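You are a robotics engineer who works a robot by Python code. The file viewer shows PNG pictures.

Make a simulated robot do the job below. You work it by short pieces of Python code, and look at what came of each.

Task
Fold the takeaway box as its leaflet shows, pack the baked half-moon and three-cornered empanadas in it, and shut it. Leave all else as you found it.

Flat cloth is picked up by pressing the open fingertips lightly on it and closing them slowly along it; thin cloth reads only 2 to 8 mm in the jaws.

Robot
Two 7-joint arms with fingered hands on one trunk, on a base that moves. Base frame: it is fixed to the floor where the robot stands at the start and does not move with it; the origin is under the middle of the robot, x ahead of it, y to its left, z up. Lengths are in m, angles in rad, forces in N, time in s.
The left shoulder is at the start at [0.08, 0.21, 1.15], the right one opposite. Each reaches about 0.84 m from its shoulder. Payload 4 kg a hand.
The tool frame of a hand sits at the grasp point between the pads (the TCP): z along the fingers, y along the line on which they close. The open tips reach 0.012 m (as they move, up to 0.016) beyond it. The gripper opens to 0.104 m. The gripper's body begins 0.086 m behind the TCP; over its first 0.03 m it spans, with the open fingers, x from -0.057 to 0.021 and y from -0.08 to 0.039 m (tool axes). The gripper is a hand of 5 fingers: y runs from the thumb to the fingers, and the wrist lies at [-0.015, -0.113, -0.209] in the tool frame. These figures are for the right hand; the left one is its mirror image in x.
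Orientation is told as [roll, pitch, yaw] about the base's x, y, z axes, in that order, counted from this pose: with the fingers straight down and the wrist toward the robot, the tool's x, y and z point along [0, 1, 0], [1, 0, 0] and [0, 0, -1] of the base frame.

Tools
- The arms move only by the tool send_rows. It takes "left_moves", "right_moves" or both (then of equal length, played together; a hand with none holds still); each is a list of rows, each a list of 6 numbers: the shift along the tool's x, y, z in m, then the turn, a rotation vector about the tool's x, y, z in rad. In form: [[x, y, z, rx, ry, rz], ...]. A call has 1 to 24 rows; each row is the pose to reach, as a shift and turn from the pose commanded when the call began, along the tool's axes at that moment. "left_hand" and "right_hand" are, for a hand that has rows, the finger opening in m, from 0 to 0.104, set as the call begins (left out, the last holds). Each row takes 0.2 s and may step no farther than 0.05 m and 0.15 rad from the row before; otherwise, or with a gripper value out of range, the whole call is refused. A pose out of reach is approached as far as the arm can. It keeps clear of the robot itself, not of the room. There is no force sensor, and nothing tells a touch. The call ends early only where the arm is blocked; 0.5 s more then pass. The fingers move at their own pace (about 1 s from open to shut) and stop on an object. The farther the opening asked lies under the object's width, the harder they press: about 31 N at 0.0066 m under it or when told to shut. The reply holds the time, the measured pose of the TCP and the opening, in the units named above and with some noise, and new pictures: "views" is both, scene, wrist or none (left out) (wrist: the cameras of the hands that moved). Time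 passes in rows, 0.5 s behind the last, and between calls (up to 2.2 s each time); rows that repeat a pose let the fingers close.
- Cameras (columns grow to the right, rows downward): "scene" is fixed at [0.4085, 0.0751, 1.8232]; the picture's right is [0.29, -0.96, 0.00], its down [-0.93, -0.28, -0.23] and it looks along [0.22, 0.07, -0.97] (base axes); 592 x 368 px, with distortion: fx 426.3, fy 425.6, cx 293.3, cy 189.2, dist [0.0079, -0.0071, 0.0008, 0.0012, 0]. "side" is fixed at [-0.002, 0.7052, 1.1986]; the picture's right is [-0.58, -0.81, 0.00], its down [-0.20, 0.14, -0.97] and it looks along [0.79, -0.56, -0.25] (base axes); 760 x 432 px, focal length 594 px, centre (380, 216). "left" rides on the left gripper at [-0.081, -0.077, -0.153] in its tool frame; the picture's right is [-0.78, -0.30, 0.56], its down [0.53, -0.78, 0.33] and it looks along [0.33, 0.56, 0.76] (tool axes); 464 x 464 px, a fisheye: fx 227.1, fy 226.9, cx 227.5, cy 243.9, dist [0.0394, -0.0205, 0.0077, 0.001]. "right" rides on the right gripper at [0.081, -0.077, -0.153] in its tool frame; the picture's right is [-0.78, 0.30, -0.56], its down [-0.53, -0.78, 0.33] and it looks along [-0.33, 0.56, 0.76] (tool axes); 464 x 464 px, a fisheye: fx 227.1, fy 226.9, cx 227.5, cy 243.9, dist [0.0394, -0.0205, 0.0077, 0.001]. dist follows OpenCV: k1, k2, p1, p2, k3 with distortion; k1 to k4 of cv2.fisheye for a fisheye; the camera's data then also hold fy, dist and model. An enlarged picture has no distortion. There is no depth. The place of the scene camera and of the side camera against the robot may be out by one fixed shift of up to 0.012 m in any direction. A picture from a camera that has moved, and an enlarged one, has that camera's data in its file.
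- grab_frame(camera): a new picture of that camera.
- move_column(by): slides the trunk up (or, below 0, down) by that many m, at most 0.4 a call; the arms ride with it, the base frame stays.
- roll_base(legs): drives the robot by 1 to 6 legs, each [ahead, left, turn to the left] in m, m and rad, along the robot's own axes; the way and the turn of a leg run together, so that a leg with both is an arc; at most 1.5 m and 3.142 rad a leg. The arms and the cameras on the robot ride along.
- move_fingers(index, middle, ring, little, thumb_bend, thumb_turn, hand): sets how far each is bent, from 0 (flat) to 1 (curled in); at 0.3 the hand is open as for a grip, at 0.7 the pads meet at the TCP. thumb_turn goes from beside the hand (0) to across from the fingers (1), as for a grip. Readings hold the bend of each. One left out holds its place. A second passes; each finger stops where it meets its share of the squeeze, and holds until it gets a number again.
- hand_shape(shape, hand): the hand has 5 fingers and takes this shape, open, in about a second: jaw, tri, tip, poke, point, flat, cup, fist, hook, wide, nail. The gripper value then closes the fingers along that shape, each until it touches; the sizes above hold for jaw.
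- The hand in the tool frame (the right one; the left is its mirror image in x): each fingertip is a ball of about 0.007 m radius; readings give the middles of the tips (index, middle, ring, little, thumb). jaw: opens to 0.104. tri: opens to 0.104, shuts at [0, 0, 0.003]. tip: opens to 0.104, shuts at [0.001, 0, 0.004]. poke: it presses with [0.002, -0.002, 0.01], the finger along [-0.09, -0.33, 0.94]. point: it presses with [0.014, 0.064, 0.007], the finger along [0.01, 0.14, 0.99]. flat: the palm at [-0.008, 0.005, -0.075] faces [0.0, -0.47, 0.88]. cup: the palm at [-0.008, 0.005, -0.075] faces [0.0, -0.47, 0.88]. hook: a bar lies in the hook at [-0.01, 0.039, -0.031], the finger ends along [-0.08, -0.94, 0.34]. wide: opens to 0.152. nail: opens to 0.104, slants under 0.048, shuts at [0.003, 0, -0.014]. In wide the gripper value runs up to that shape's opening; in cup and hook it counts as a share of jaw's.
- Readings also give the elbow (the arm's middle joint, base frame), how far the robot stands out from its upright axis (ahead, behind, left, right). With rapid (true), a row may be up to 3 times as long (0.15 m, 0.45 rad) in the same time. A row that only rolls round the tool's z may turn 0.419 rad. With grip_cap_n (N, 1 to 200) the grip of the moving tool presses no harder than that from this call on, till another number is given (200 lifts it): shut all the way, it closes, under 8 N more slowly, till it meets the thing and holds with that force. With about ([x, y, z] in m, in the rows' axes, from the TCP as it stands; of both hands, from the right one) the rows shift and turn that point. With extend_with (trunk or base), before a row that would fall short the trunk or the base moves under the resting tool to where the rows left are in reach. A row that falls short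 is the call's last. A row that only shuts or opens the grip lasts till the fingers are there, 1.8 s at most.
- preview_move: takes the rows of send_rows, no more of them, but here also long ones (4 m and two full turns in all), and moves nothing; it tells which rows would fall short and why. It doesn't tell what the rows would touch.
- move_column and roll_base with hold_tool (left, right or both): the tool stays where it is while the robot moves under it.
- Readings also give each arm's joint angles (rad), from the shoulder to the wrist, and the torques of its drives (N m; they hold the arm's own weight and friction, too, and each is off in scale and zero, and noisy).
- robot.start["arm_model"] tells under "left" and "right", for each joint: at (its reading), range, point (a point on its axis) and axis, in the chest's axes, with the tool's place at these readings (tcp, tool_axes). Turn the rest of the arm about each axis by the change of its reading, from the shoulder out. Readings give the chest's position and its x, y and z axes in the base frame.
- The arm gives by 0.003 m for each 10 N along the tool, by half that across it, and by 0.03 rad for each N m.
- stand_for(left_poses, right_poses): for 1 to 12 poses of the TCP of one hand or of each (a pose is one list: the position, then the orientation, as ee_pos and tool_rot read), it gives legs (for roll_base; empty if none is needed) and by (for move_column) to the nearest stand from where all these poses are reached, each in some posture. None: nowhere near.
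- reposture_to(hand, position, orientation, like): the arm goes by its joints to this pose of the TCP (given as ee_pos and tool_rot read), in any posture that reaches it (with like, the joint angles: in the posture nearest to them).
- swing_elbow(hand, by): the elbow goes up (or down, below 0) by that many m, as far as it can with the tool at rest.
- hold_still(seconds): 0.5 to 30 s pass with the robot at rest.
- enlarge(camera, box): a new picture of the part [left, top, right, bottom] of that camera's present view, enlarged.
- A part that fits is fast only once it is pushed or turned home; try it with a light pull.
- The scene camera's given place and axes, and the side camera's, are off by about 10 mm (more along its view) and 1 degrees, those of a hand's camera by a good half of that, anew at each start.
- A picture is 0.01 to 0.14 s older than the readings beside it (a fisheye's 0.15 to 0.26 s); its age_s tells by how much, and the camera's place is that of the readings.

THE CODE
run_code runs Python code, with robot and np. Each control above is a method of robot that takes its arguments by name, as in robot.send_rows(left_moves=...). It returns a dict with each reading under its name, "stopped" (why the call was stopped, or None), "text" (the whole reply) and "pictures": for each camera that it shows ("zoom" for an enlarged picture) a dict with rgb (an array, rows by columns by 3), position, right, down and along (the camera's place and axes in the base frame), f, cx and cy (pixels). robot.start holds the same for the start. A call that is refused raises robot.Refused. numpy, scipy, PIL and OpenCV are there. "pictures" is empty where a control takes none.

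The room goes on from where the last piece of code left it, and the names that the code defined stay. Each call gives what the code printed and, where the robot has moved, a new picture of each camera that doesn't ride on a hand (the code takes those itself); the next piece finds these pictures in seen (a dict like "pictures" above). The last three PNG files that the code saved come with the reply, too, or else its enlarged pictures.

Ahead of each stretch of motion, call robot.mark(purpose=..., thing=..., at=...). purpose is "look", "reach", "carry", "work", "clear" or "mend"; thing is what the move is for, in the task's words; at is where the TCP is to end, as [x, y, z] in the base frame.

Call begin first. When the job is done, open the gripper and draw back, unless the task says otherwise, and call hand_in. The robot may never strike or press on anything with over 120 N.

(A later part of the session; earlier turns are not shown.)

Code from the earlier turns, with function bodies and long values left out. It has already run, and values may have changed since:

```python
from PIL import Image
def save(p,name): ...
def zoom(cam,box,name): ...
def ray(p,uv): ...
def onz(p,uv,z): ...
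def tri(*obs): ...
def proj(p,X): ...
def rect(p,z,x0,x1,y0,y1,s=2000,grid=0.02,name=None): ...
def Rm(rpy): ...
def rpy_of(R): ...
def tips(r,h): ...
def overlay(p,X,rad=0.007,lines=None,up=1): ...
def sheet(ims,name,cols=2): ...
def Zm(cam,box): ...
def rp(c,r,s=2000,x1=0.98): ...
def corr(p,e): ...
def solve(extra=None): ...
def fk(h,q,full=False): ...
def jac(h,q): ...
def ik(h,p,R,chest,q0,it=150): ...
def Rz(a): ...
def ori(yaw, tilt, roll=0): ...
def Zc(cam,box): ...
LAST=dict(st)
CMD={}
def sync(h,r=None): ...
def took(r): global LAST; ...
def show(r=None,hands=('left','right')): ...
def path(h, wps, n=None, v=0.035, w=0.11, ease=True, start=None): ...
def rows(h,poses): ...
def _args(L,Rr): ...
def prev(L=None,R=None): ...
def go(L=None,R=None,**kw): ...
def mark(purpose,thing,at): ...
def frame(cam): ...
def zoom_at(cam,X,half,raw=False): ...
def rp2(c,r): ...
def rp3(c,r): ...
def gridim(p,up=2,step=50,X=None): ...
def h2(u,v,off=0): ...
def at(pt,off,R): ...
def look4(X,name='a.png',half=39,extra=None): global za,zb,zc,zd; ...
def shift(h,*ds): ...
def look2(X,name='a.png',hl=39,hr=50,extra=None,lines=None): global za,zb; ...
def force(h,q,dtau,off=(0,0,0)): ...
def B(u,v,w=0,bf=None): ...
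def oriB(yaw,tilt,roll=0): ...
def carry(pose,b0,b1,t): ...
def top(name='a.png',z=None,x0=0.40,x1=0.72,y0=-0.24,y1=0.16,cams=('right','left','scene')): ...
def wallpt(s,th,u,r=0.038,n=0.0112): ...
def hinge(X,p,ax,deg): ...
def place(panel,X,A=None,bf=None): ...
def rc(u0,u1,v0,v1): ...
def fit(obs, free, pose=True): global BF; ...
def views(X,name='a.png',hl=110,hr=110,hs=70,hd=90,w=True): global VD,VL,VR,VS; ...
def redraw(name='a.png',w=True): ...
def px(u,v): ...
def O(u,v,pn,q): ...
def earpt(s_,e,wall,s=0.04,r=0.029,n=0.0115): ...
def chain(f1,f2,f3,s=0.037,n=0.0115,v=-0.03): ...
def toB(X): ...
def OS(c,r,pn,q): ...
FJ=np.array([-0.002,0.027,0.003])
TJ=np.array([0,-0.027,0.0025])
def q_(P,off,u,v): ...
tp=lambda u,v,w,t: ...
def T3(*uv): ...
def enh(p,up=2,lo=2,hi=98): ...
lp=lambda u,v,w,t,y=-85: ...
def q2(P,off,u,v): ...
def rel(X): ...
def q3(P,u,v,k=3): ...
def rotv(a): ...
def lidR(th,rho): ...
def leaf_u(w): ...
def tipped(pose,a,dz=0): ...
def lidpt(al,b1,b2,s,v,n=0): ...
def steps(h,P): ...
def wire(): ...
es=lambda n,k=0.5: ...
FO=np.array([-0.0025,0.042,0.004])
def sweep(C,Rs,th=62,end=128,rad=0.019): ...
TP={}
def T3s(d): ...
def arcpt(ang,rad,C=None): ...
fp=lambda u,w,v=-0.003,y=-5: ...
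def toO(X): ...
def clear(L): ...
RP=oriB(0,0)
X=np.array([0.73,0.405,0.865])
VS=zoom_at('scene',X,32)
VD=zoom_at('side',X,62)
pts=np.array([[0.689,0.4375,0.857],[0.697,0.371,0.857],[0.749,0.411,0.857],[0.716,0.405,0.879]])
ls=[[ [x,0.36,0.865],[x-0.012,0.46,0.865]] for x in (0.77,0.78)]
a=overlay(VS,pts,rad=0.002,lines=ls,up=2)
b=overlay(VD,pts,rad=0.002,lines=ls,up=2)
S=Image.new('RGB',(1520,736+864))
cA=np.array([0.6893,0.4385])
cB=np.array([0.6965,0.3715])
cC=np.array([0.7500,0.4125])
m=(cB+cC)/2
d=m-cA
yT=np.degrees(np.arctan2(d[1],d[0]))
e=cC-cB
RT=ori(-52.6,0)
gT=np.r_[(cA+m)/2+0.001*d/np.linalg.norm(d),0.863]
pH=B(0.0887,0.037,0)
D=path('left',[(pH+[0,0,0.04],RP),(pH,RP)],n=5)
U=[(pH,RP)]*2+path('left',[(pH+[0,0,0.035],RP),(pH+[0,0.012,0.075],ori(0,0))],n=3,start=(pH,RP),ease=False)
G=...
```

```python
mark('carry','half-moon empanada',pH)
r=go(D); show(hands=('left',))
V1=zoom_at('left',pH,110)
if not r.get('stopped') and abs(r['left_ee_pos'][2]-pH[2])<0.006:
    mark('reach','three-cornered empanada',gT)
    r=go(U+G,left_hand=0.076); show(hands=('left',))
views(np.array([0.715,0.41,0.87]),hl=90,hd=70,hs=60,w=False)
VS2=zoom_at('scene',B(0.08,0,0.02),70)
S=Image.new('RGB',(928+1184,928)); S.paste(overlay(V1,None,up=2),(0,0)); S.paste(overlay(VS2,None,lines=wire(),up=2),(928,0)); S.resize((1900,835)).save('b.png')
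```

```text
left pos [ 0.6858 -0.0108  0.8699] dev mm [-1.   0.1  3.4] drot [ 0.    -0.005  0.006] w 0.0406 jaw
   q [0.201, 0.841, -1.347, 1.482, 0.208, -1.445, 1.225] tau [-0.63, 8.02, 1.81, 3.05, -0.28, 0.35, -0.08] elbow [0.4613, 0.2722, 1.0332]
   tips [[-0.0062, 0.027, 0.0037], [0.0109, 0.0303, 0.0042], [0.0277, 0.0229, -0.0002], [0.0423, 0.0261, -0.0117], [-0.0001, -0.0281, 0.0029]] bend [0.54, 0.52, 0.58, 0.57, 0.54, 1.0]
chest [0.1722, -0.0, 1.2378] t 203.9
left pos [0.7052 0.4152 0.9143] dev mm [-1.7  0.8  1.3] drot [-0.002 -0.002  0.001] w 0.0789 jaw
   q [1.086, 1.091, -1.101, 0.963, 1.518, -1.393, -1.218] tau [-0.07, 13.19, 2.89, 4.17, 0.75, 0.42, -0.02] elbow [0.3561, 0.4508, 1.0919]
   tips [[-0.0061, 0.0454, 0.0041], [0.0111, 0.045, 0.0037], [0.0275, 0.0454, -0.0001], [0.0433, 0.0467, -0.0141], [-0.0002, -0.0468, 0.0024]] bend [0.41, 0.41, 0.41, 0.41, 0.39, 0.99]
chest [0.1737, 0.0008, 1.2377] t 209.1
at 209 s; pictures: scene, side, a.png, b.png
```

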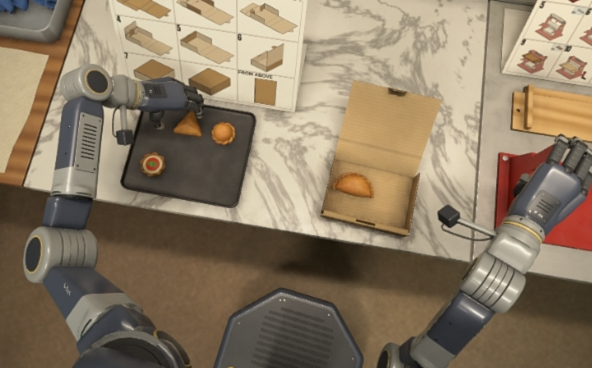

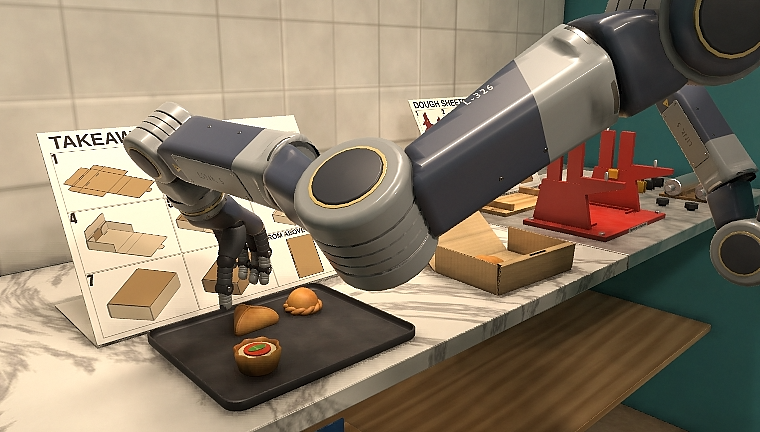

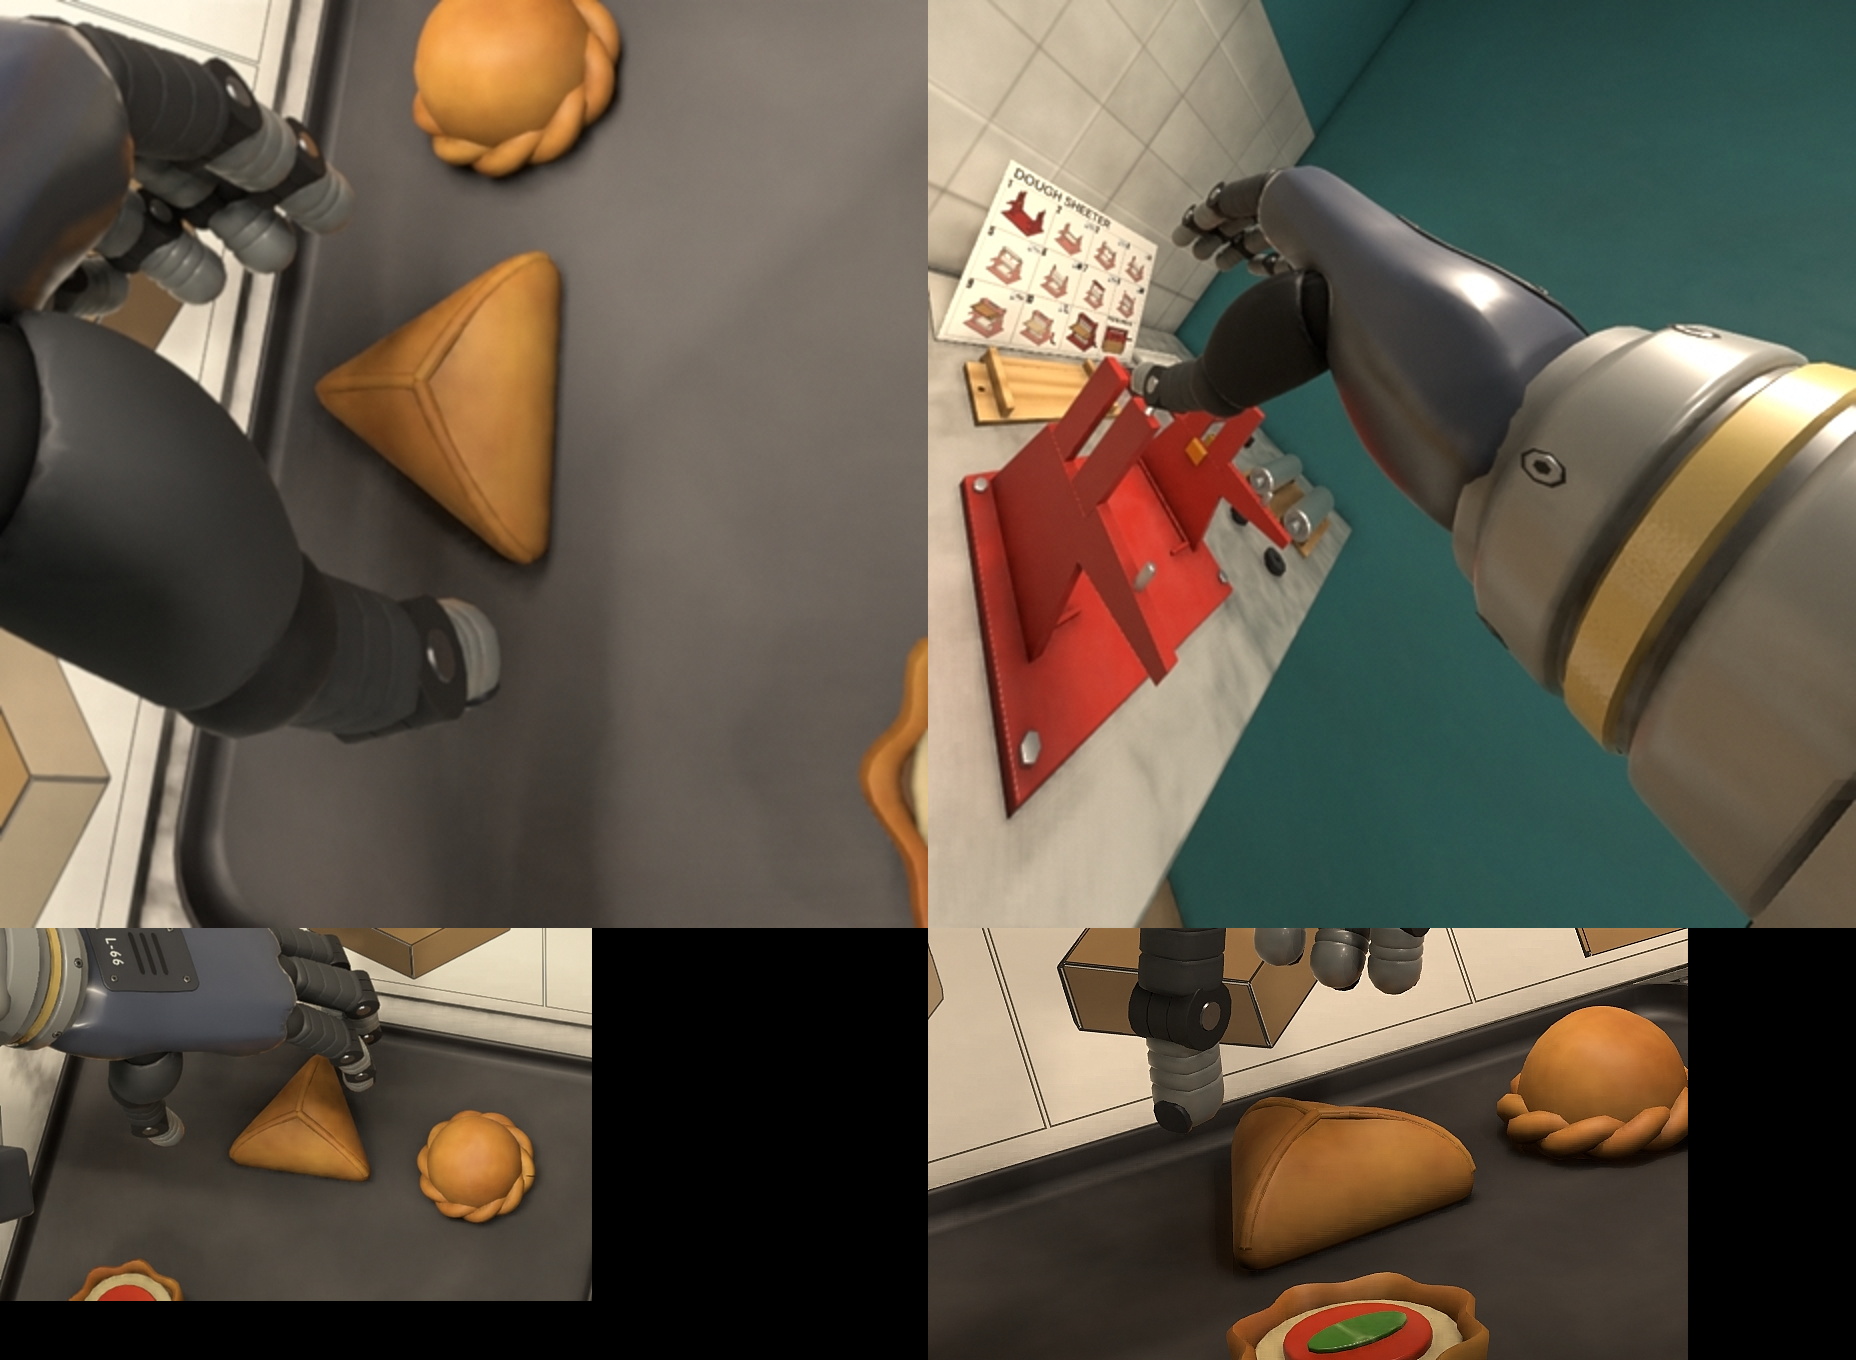

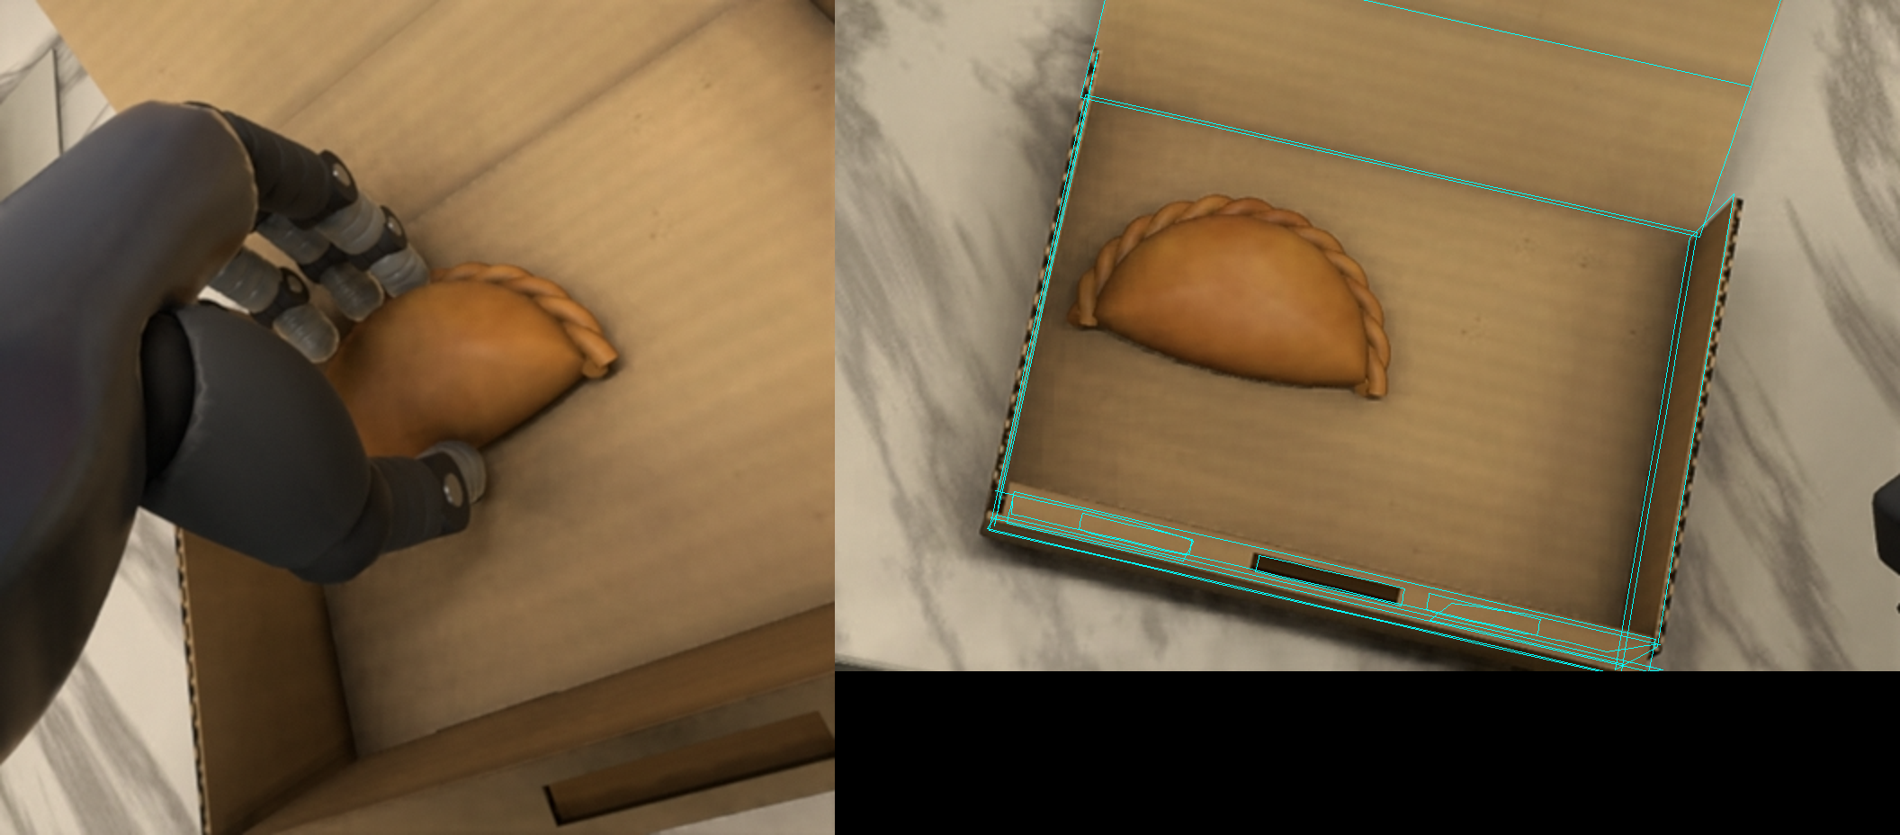

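```python
T3s({'apex':[(420,380),(299,1110),(1316,1114)],'A':[(528,558),(232,1158),(1244,1249)],'B':[(545,254),(366,1174),(1473,1170)],'C':[(317,387),(320,1057)]})
for k in('apex','A','B','C'): print(k,TP[k])
for nm,uv in {'A':(528,560),'B':(545,253),'C':(316,387)}.items():
    print(nm,onz(*px(*uv),0.859))
print(tips(LAST,'left'))
# half-moon in box frame
for uv in [(1378,395),(1390,350),(1350,265),(1250,198),(1072,315)]:
    q=((uv[0]*2112/1900-928)/2,uv[1]*928/835/2); print(toB(onz(VS2,q,0.857)).round(4))
```

```text
apex [0.1428 0.4523 0.0259] [0.0011 0.0004 0.0009]
A [0.1197 0.4843 0.0062] [0.0014 0.0018 0.0014]
B [0.1254 0.4177 0.0071] [0.0016 0.0008 0.001 ]
C [0.1752 0.4542 0.0174] [0.0011 0.0011]
apex [0.7148 0.4069 0.8774]
A [0.6898 0.4374 0.8577]
B [0.6996 0.3713 0.8586]
C [0.7471 0.4108 0.8689]
A [0.6904 0.4368 0.859 ]
B [0.7003 0.3697 0.859 ]
C [0.756 0.411 0.859]
[[0.728  0.3754 0.9103]
 [0.7414 0.3862 0.9107]
 [0.7546 0.3959 0.9145]
 [0.7679 0.4045 0.9285]
 [0.6766 0.4522 0.9118]]
[ 0.0667 -0.0094  0.0055]
[ 0.0814 -0.0104  0.0055]
[0.1049 0.0065 0.0055]
[0.1188 0.0406 0.0055]
[0.0698 0.0864 0.0055]
at 209 s; pictures: none, as the robot has not moved
```

```python
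gT=np.array([0.7086,0.4137,0.8630])
mark('reach','three-cornered empanada',gT)
D=path('left',[(gT+[0,0,0.025],RT),(gT,RT)],n=4)
r=go(D); show(hands=('left',))
if abs(r['left_ee_pos'][2]-gT[2])<0.005:
    r=go([(gT,RT)],left_hand=0.0,grip_cap_n=8); show(hands=('left',))
views(np.array([0.712,0.41,0.865]),hl=80,hd=60,hs=45,w=False)
```

```text
left pos [0.7071 0.4147 0.8656] dev mm [-1.5  1.   2.6] drot [-0.003 -0.007  0.   ] w 0.0783 jaw
   q [1.061, 1.03, -1.122, 0.874, 1.511, -1.318, -1.316] tau [-1.34, 10.13, 0.89, 2.32, 0.16, 0.13, -0.07] elbow [0.3559, 0.4405, 1.0739]
   tips [[-0.0061, 0.0454, 0.0041], [0.0106, 0.0439, 0.0043], [0.0275, 0.0454, -0.0001], [0.0433, 0.0467, -0.0141], [-0.0002, -0.0468, 0.0024]] bend [0.41, 0.41, 0.41, 0.41, 0.39, 0.99]
chest [0.1713, 0.0014, 1.2378] t 210.4
left pos [0.7072 0.415  0.866 ] dev mm [-1.4  1.3  3. ] drot [ 0.    -0.002  0.001] w 0.0604 jaw
   q [1.059, 1.033, -1.126, 0.874, 1.508, -1.319, -1.309] tau [-1.46, 10.57, 1.2, 2.73, 0.23, 0.19, -0.05] elbow [0.3552, 0.439, 1.0775]
   tips [[-0.0063, 0.0377, 0.0037], [0.0104, 0.0368, 0.0035], [0.0283, 0.036, -0.0007], [0.0417, 0.0375, -0.0122], [-0.0001, -0.0355, 0.0028]] bend [0.46, 0.47, 0.48, 0.49, 0.46, 1.0]
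chest [0.1714, 0.0015, 1.2377] t 211.1
at 211 s; pictures: scene, side, a.png
```

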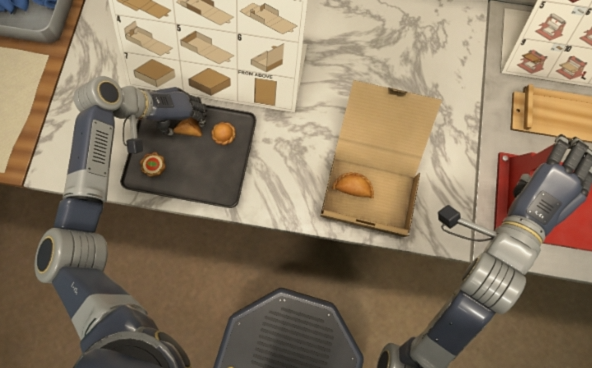

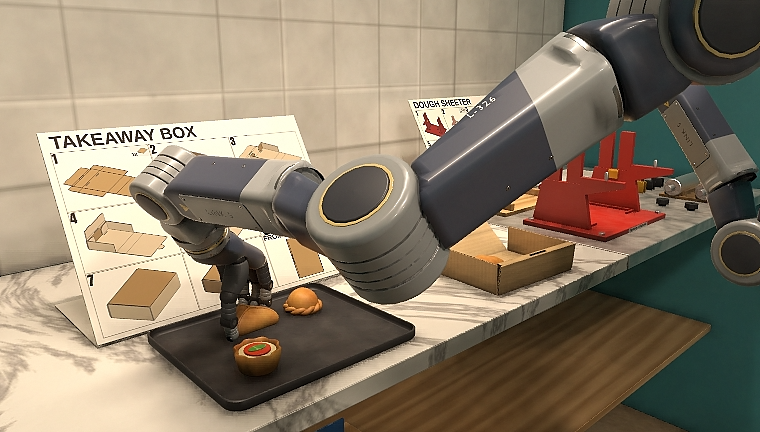

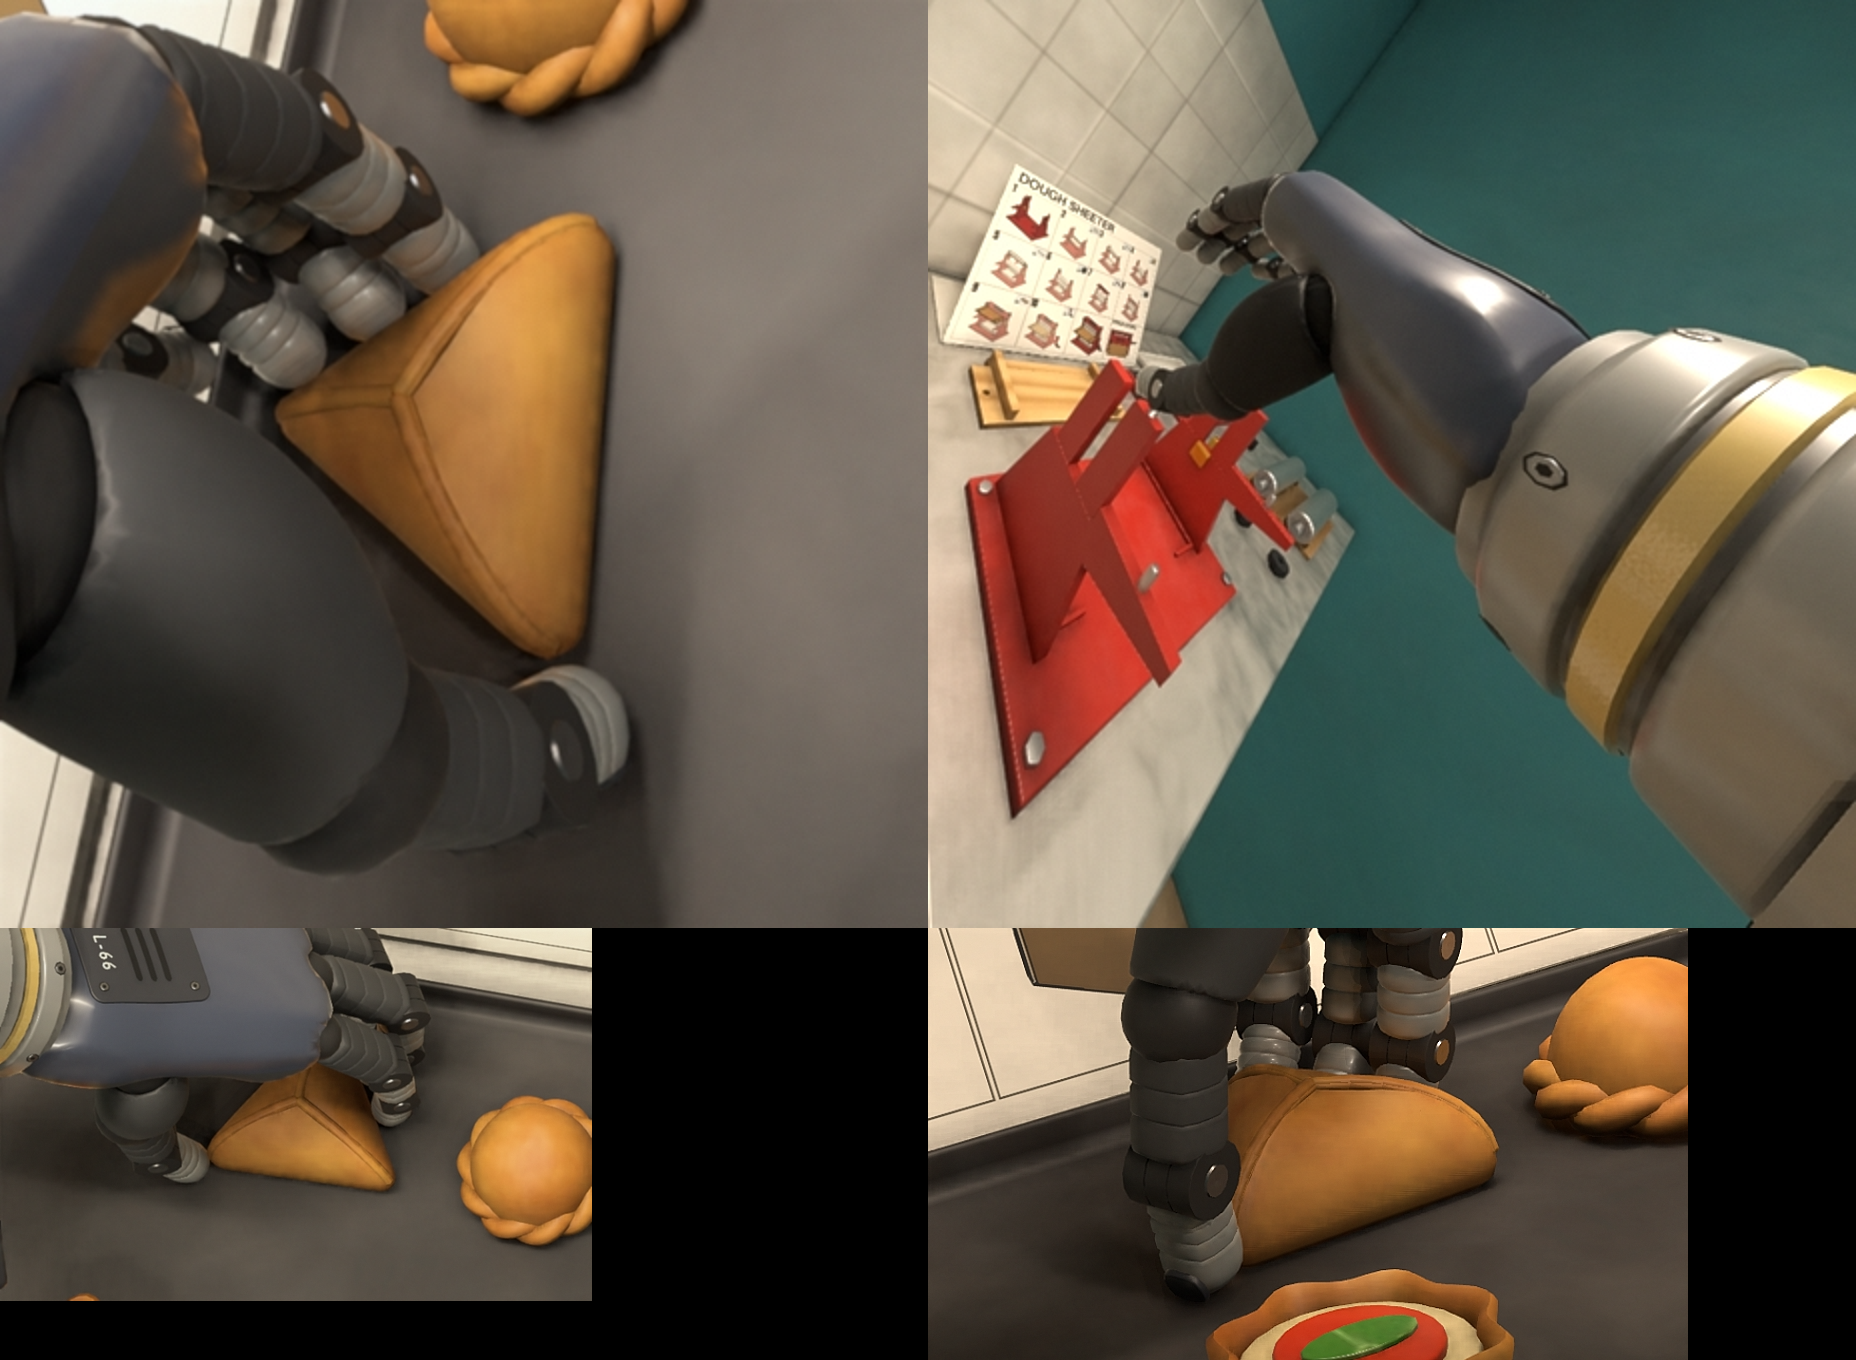

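```python
RQ=oriB(-22,0); pT=B(0.092,-0.050,0); pT[2]=0.8655
mark('carry','three-cornered empanada',pT)
L1=shift('left',[0,0,0.002],[0,0,0.003],[0,0,0.008],[-0.002,-0.002,0.022],[-0.004,-0.006,0.045])
r=go(L1); show(hands=('left',))
views(CMD['left'][0]-[0,0,0.003],hl=80,hd=60,hs=45,w=False)
```

```text
left pos [0.7035 0.4062 0.9074] dev mm [-1.1 -1.5 -0.6] drot [-0.002 -0.002  0.001] w 0.0545 jaw
   q [1.103, 1.077, -1.131, 1.002, 1.522, -1.372, -1.197] tau [-0.48, 13.28, 3.52, 3.34, 0.86, 0.3, -0.03] elbow [0.3505, 0.4502, 1.0871]
   tips [[-0.0057, 0.0355, 0.0043], [0.0112, 0.0351, 0.0037], [0.0277, 0.0337, -0.0003], [0.0419, 0.0306, -0.0118], [0.0006, -0.0355, 0.0028]] bend [0.48, 0.49, 0.5, 0.53, 0.5, 1.0]
chest [0.1723, 0.0011, 1.2375] t 213.1
at 213 s; pictures: scene, side, a.png
```

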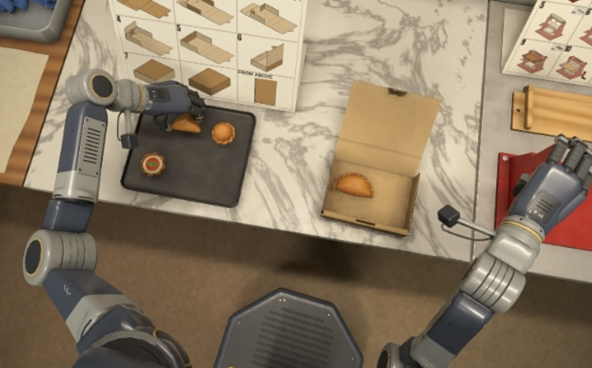

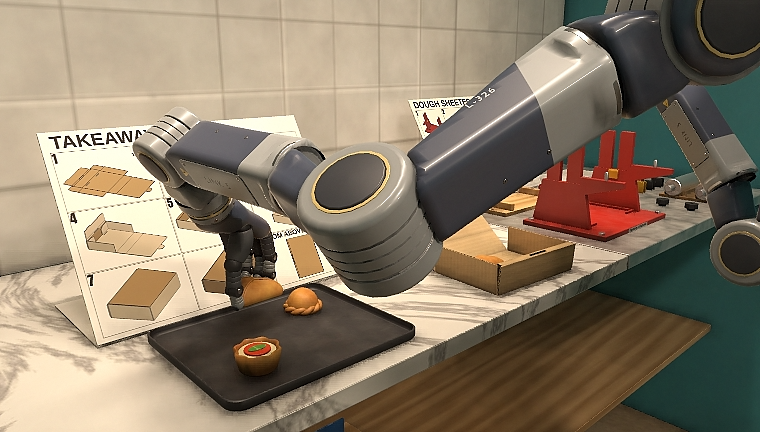

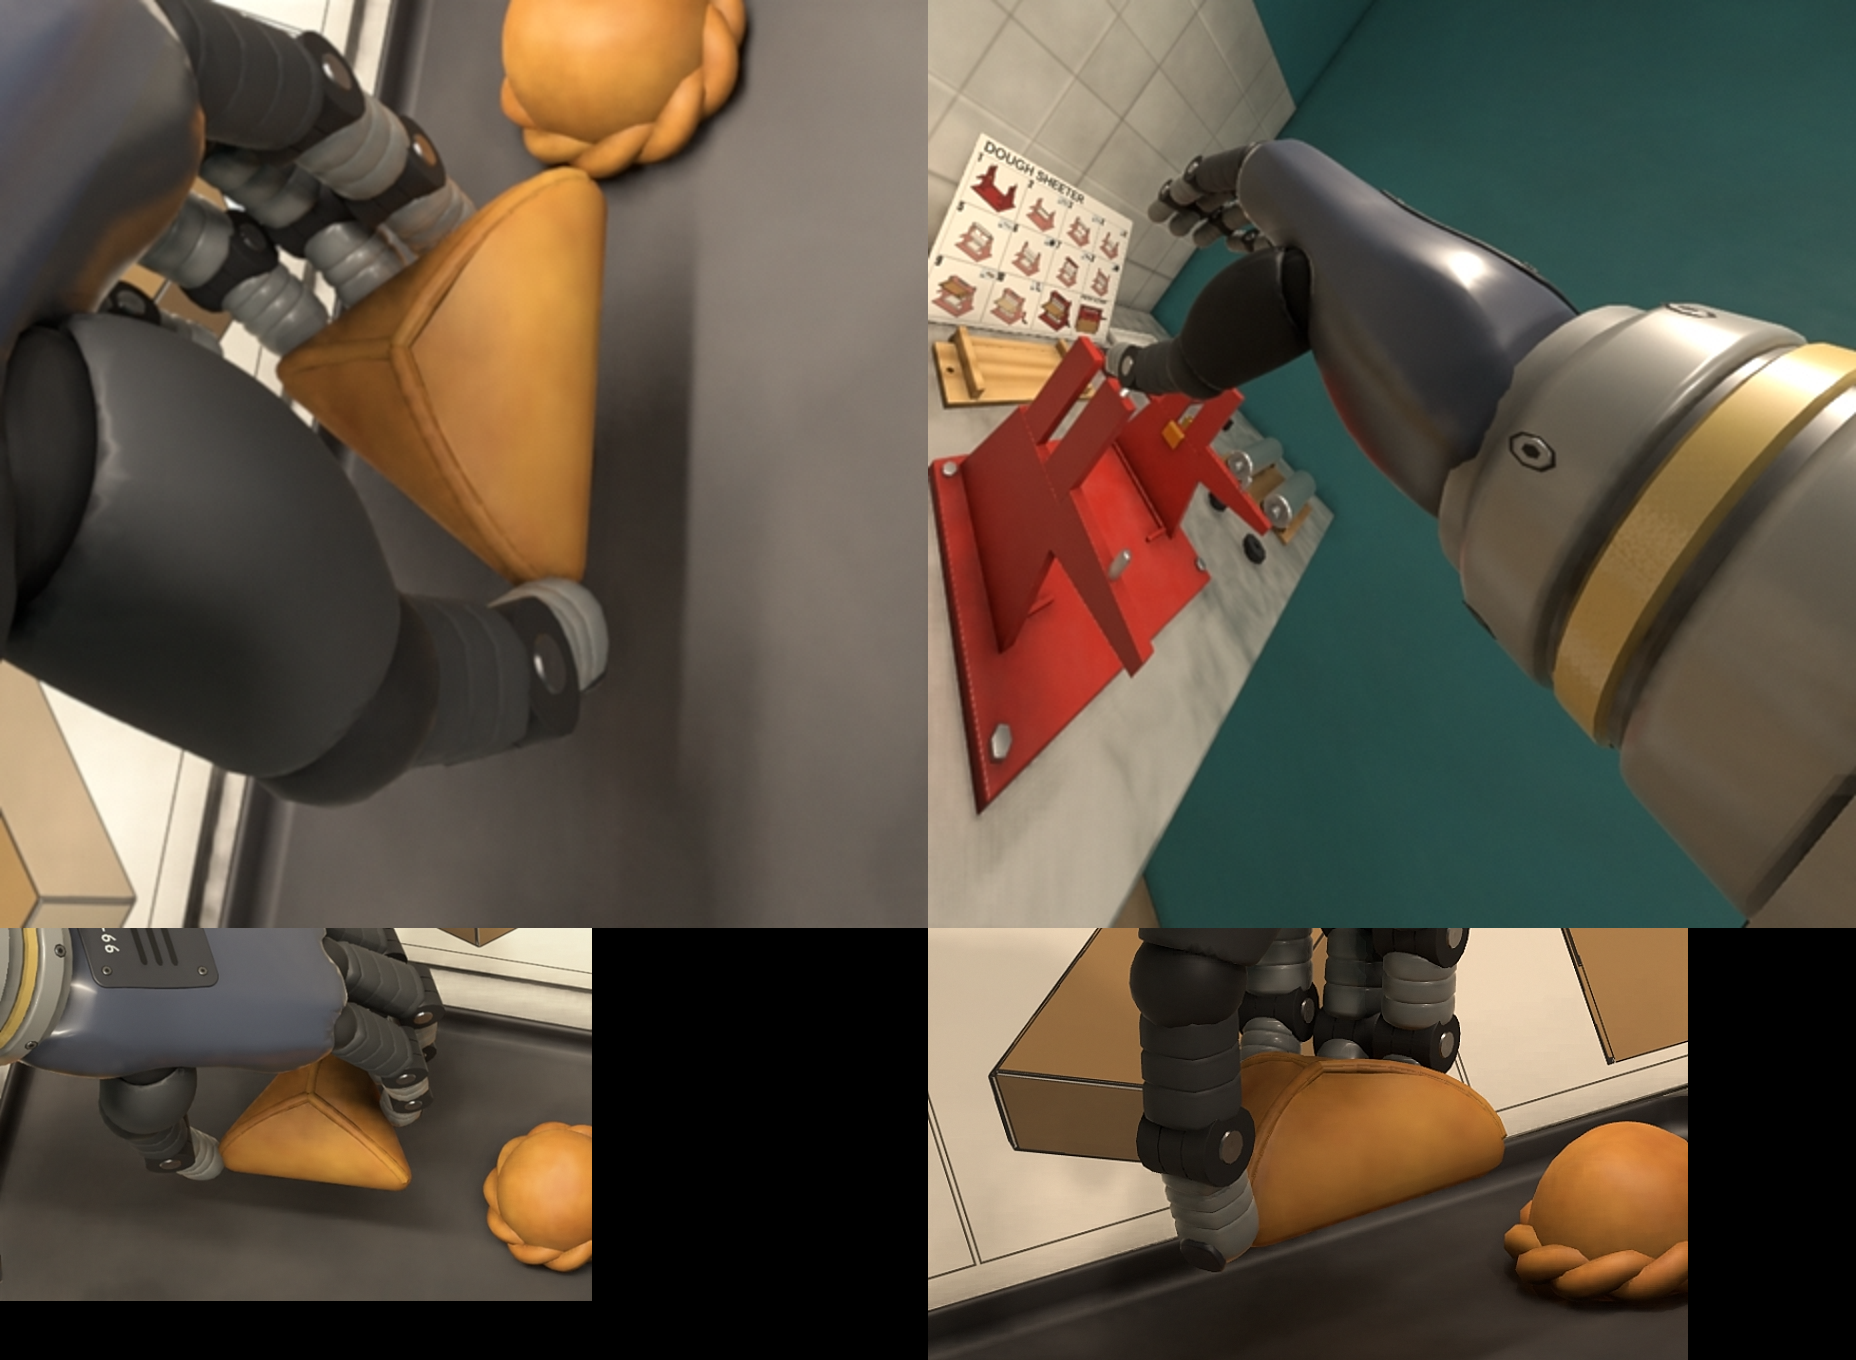

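```python
L2=path('left',[(np.array([0.698,0.36,0.94]),ori(-48,0)),(np.array([0.69,0.03,0.942]),ori(-24,0)),(np.array([pT[0],pT[1],0.922]),RQ)],n=17)
print(steps('left',L2)); clear(L2); r=prev(L2+[(pT,RQ)])
if 'every row is in reach' in r['text']:
    r=go(L2); show(hands=('left',))
    views(CMD['left'][0]-[0,0,0.03],hl=150,hr=200)
```

```text
(np.float64(0.041), 0.05)
min height 0.06 leaflet gap 0.053
every row is in reach
left fingertips at the last pose, as now bent (base frame): [[0.726, -0.114, 0.862], [0.732, -0.098, 0.862], [0.736, -0.081, 0.866], [0.738, -0.067, 0.878], [0.662, -0.086, 0.863]]
left pos [ 0.6949 -0.0957  0.923 ] dev mm [-0.6  1.9  1. ] drot [-0.     0.003  0.   ] w 0.0539 jaw
   q [0.017, 1.016, -1.244, 1.367, 0.456, -1.319, 0.906] tau [-0.82, 12.34, 3.79, 3.75, -0.76, 0.54, -0.09] elbow [0.5008, 0.2351, 1.0723]
   tips [[-0.0057, 0.0355, 0.0043], [0.0102, 0.0349, 0.0039], [0.0277, 0.0337, -0.0003], [0.0419, 0.0306, -0.0118], [0.0006, -0.0355, 0.0028]] bend [0.48, 0.49, 0.5, 0.53, 0.5, 1.0]
chest [0.1729, 0.0002, 1.2374] t 217.7
at 218 s; pictures: scene, side, a.png
```

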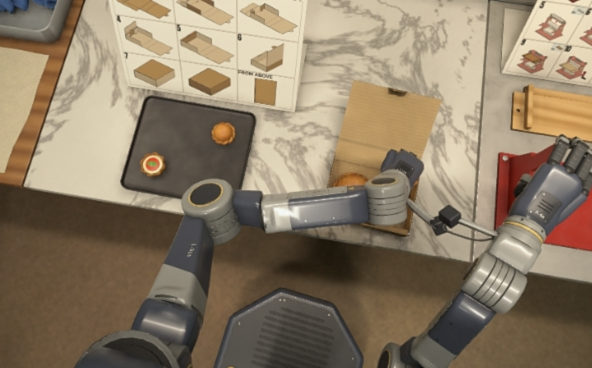

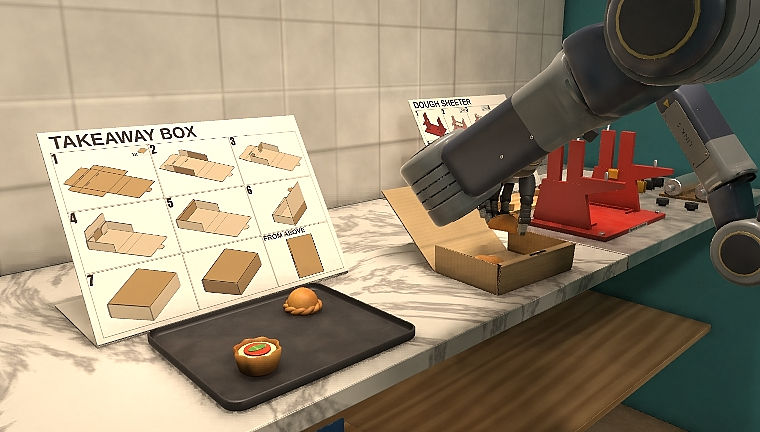

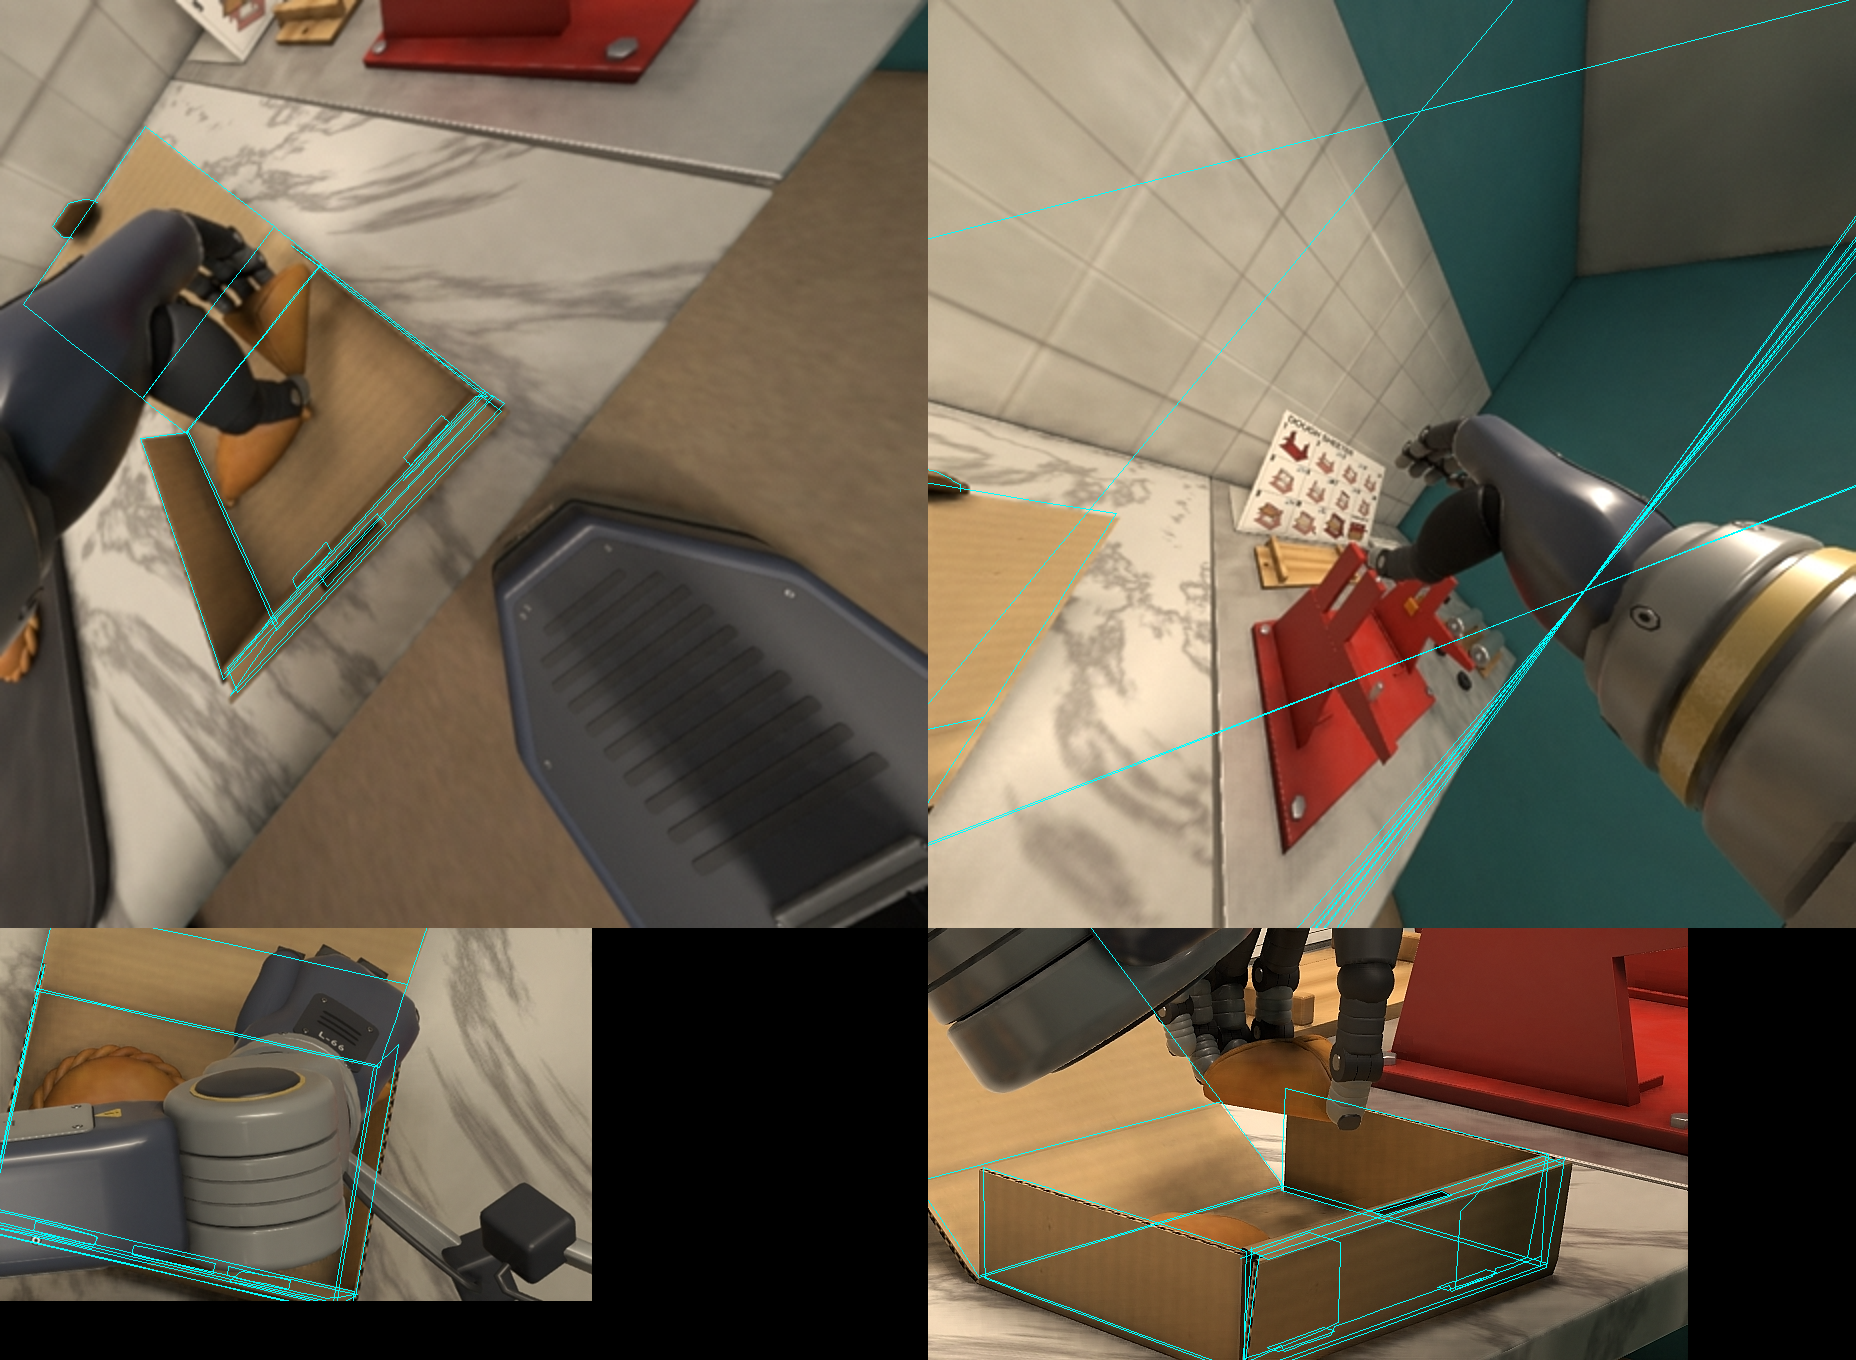

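```python
for nm,uv,z in [('B',(308,263),0.917),('C',(226,318),0.922),('B scene',(392,1092),0.917)]:
    print(nm,toB(onz(*px(*uv),z)).round(4))
print(toB(T3((305,262),(392,1088))[0]), toB(T3((226,318),(1207,1085))[0]))
print(toB(tips(LAST,'left')).round(4))
```

```text
B [ 0.1071 -0.0925  0.0655]
C [ 0.1277 -0.0305  0.0705]
B scene [ 0.1076 -0.0911  0.0655]
[ 0.1106 -0.0916  0.0633] [ 0.1317 -0.0284  0.0635]
[[ 0.1223 -0.0667  0.0671]
 [ 0.1277 -0.0517  0.0675]
 [ 0.1331 -0.035   0.0717]
 [ 0.1356 -0.0207  0.0832]
 [ 0.0588 -0.0343  0.0688]]
at 218 s; pictures: none, as the robot has not moved
```

```python
print(FJ,TJ,FO)
for j in robot.start['arm_model']['right']['joints'] if isinstance(robot.start['arm_model']['right'],dict) and 'joints' in robot.start['arm_model']['right'] else []: print(j['range'])
pT=B(0.087,-0.0455,0); pT[2]=0.8635
D=path('left',[(pT+[0,0,0.04],RQ),(pT,RQ)],n=5)
FO9=np.array([-0.0025,0.052,0.0035])   # between index and middle at opening 0.09
def b12(T):
    b2=np.interp(T,[39,45,90,135,160,170,180],[0,1,27,52,73,82.5,90]); return T-b2,b2
def tipuw(T,b1=None):
    b1_,b2=b12(T) 
    if b1 is not None: b1_=b1
    C=np.array([0.1415,-0.0015])+0.051*np.array([np.cos(np.radians(b1_)),np.sin(np.radians(b1_))])
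    t=np.radians(T); l=np.array([np.cos(t),np.sin(t)]); n=np.array([np.sin(t),-np.cos(t)])
    if T<70:
        a=np.radians(70); return C+0.1385*l+0.0085*np.array([np.sin(a),-np.cos(a)])-0.018*np.array([np.cos(a),np.sin(a)])
    return C+(0.1205-0.007*np.radians(T-70))*l+0.0085*n
def Rl(T): return oriB(0,np.interp(T,[39,100,165],[8,10,20]))
def lp(T,du=0,dw=0,b1=None):
    q=tipuw(T,b1); return at(B(q[0]+du,-0.002,q[1]+dw),FO9,Rl(T))
for T in (39,55,70,90,110,135,160,170,180): print(T,b12(T),tipuw(T).round(4),lp(T)[0].round(3))
A0=lp(39,0.014,0.055); A1=lp(39,0.012,0.0)
RA=path('right',[(np.array([0.82,-0.15,1.09]),ori(-8,28)),A0,A1],n=13)
RC=[lp(T) for T in (45,55,70,85,100,115,130,145,160,170,180)]
print(steps('right',RA+RC))
r=prev(None,RA+RC)
print([k for k in r if k!='pictures'])
```

```text
[-0.002  0.027  0.003] [ 0.     -0.027   0.0025] [-0.0025  0.042   0.004 ]
39 (np.float64(39.0), np.float64(0.0)) [0.2906 0.0979] [ 0.839 -0.038  0.946]
55 (np.float64(48.22222222222222), np.float64(6.777777777777777)) [0.2567 0.1302] [ 0.805 -0.04   0.977]
70 (np.float64(54.55555555555556), np.float64(15.444444444444443)) [0.2203 0.1504] [ 0.769 -0.042  0.997]
90 (np.float64(63.0), np.float64(27.0)) [0.1732 0.162 ] [ 0.722 -0.045  1.008]
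110 (np.float64(71.88888888888889), np.float64(38.111111111111114)) [0.1258 0.1585] [ 0.675 -0.048  1.003]
135 (np.float64(83.0), np.float64(52.0)) [0.0741 0.1347] [ 0.624 -0.051  0.976]
160 (np.float64(87.0), np.float64(73.0)) [0.0442 0.0949] [ 0.594 -0.053  0.933]
170 (np.float64(87.5), np.float64(82.5)) [0.0386 0.0766] [ 0.589 -0.054  0.914]
180 (np.float64(90.0), np.float64(90.0)) [0.0344 0.058 ] [ 0.585 -0.054  0.895]
(np.float64(0.043), 0.101)
right hand would fall short: row 8, 9, 10, 11, 12, 13, 14, 15, 16, 17, 18, 19, 20, 21, 22, 23, 24 (row 8: the arm would meet the other arm; short by 0.027 m and 0.07 rad; another posture of the arm reaches the last pose; with extend_with the robot looks for a place from which the rows are in reach)
right fingertips at the last pose, as now bent (base frame): [[0.625, -0.044, 0.906], [0.626, -0.061, 0.906], [0.627, -0.078, 0.91], [0.624, -0.093, 0.923], [0.546, -0.055, 0.878]]
['stopped', 'text', 'right hand would fall short', 'right fingertips at the last pose, as now bent (base frame)']
at 218 s; pictures: scene, side
```

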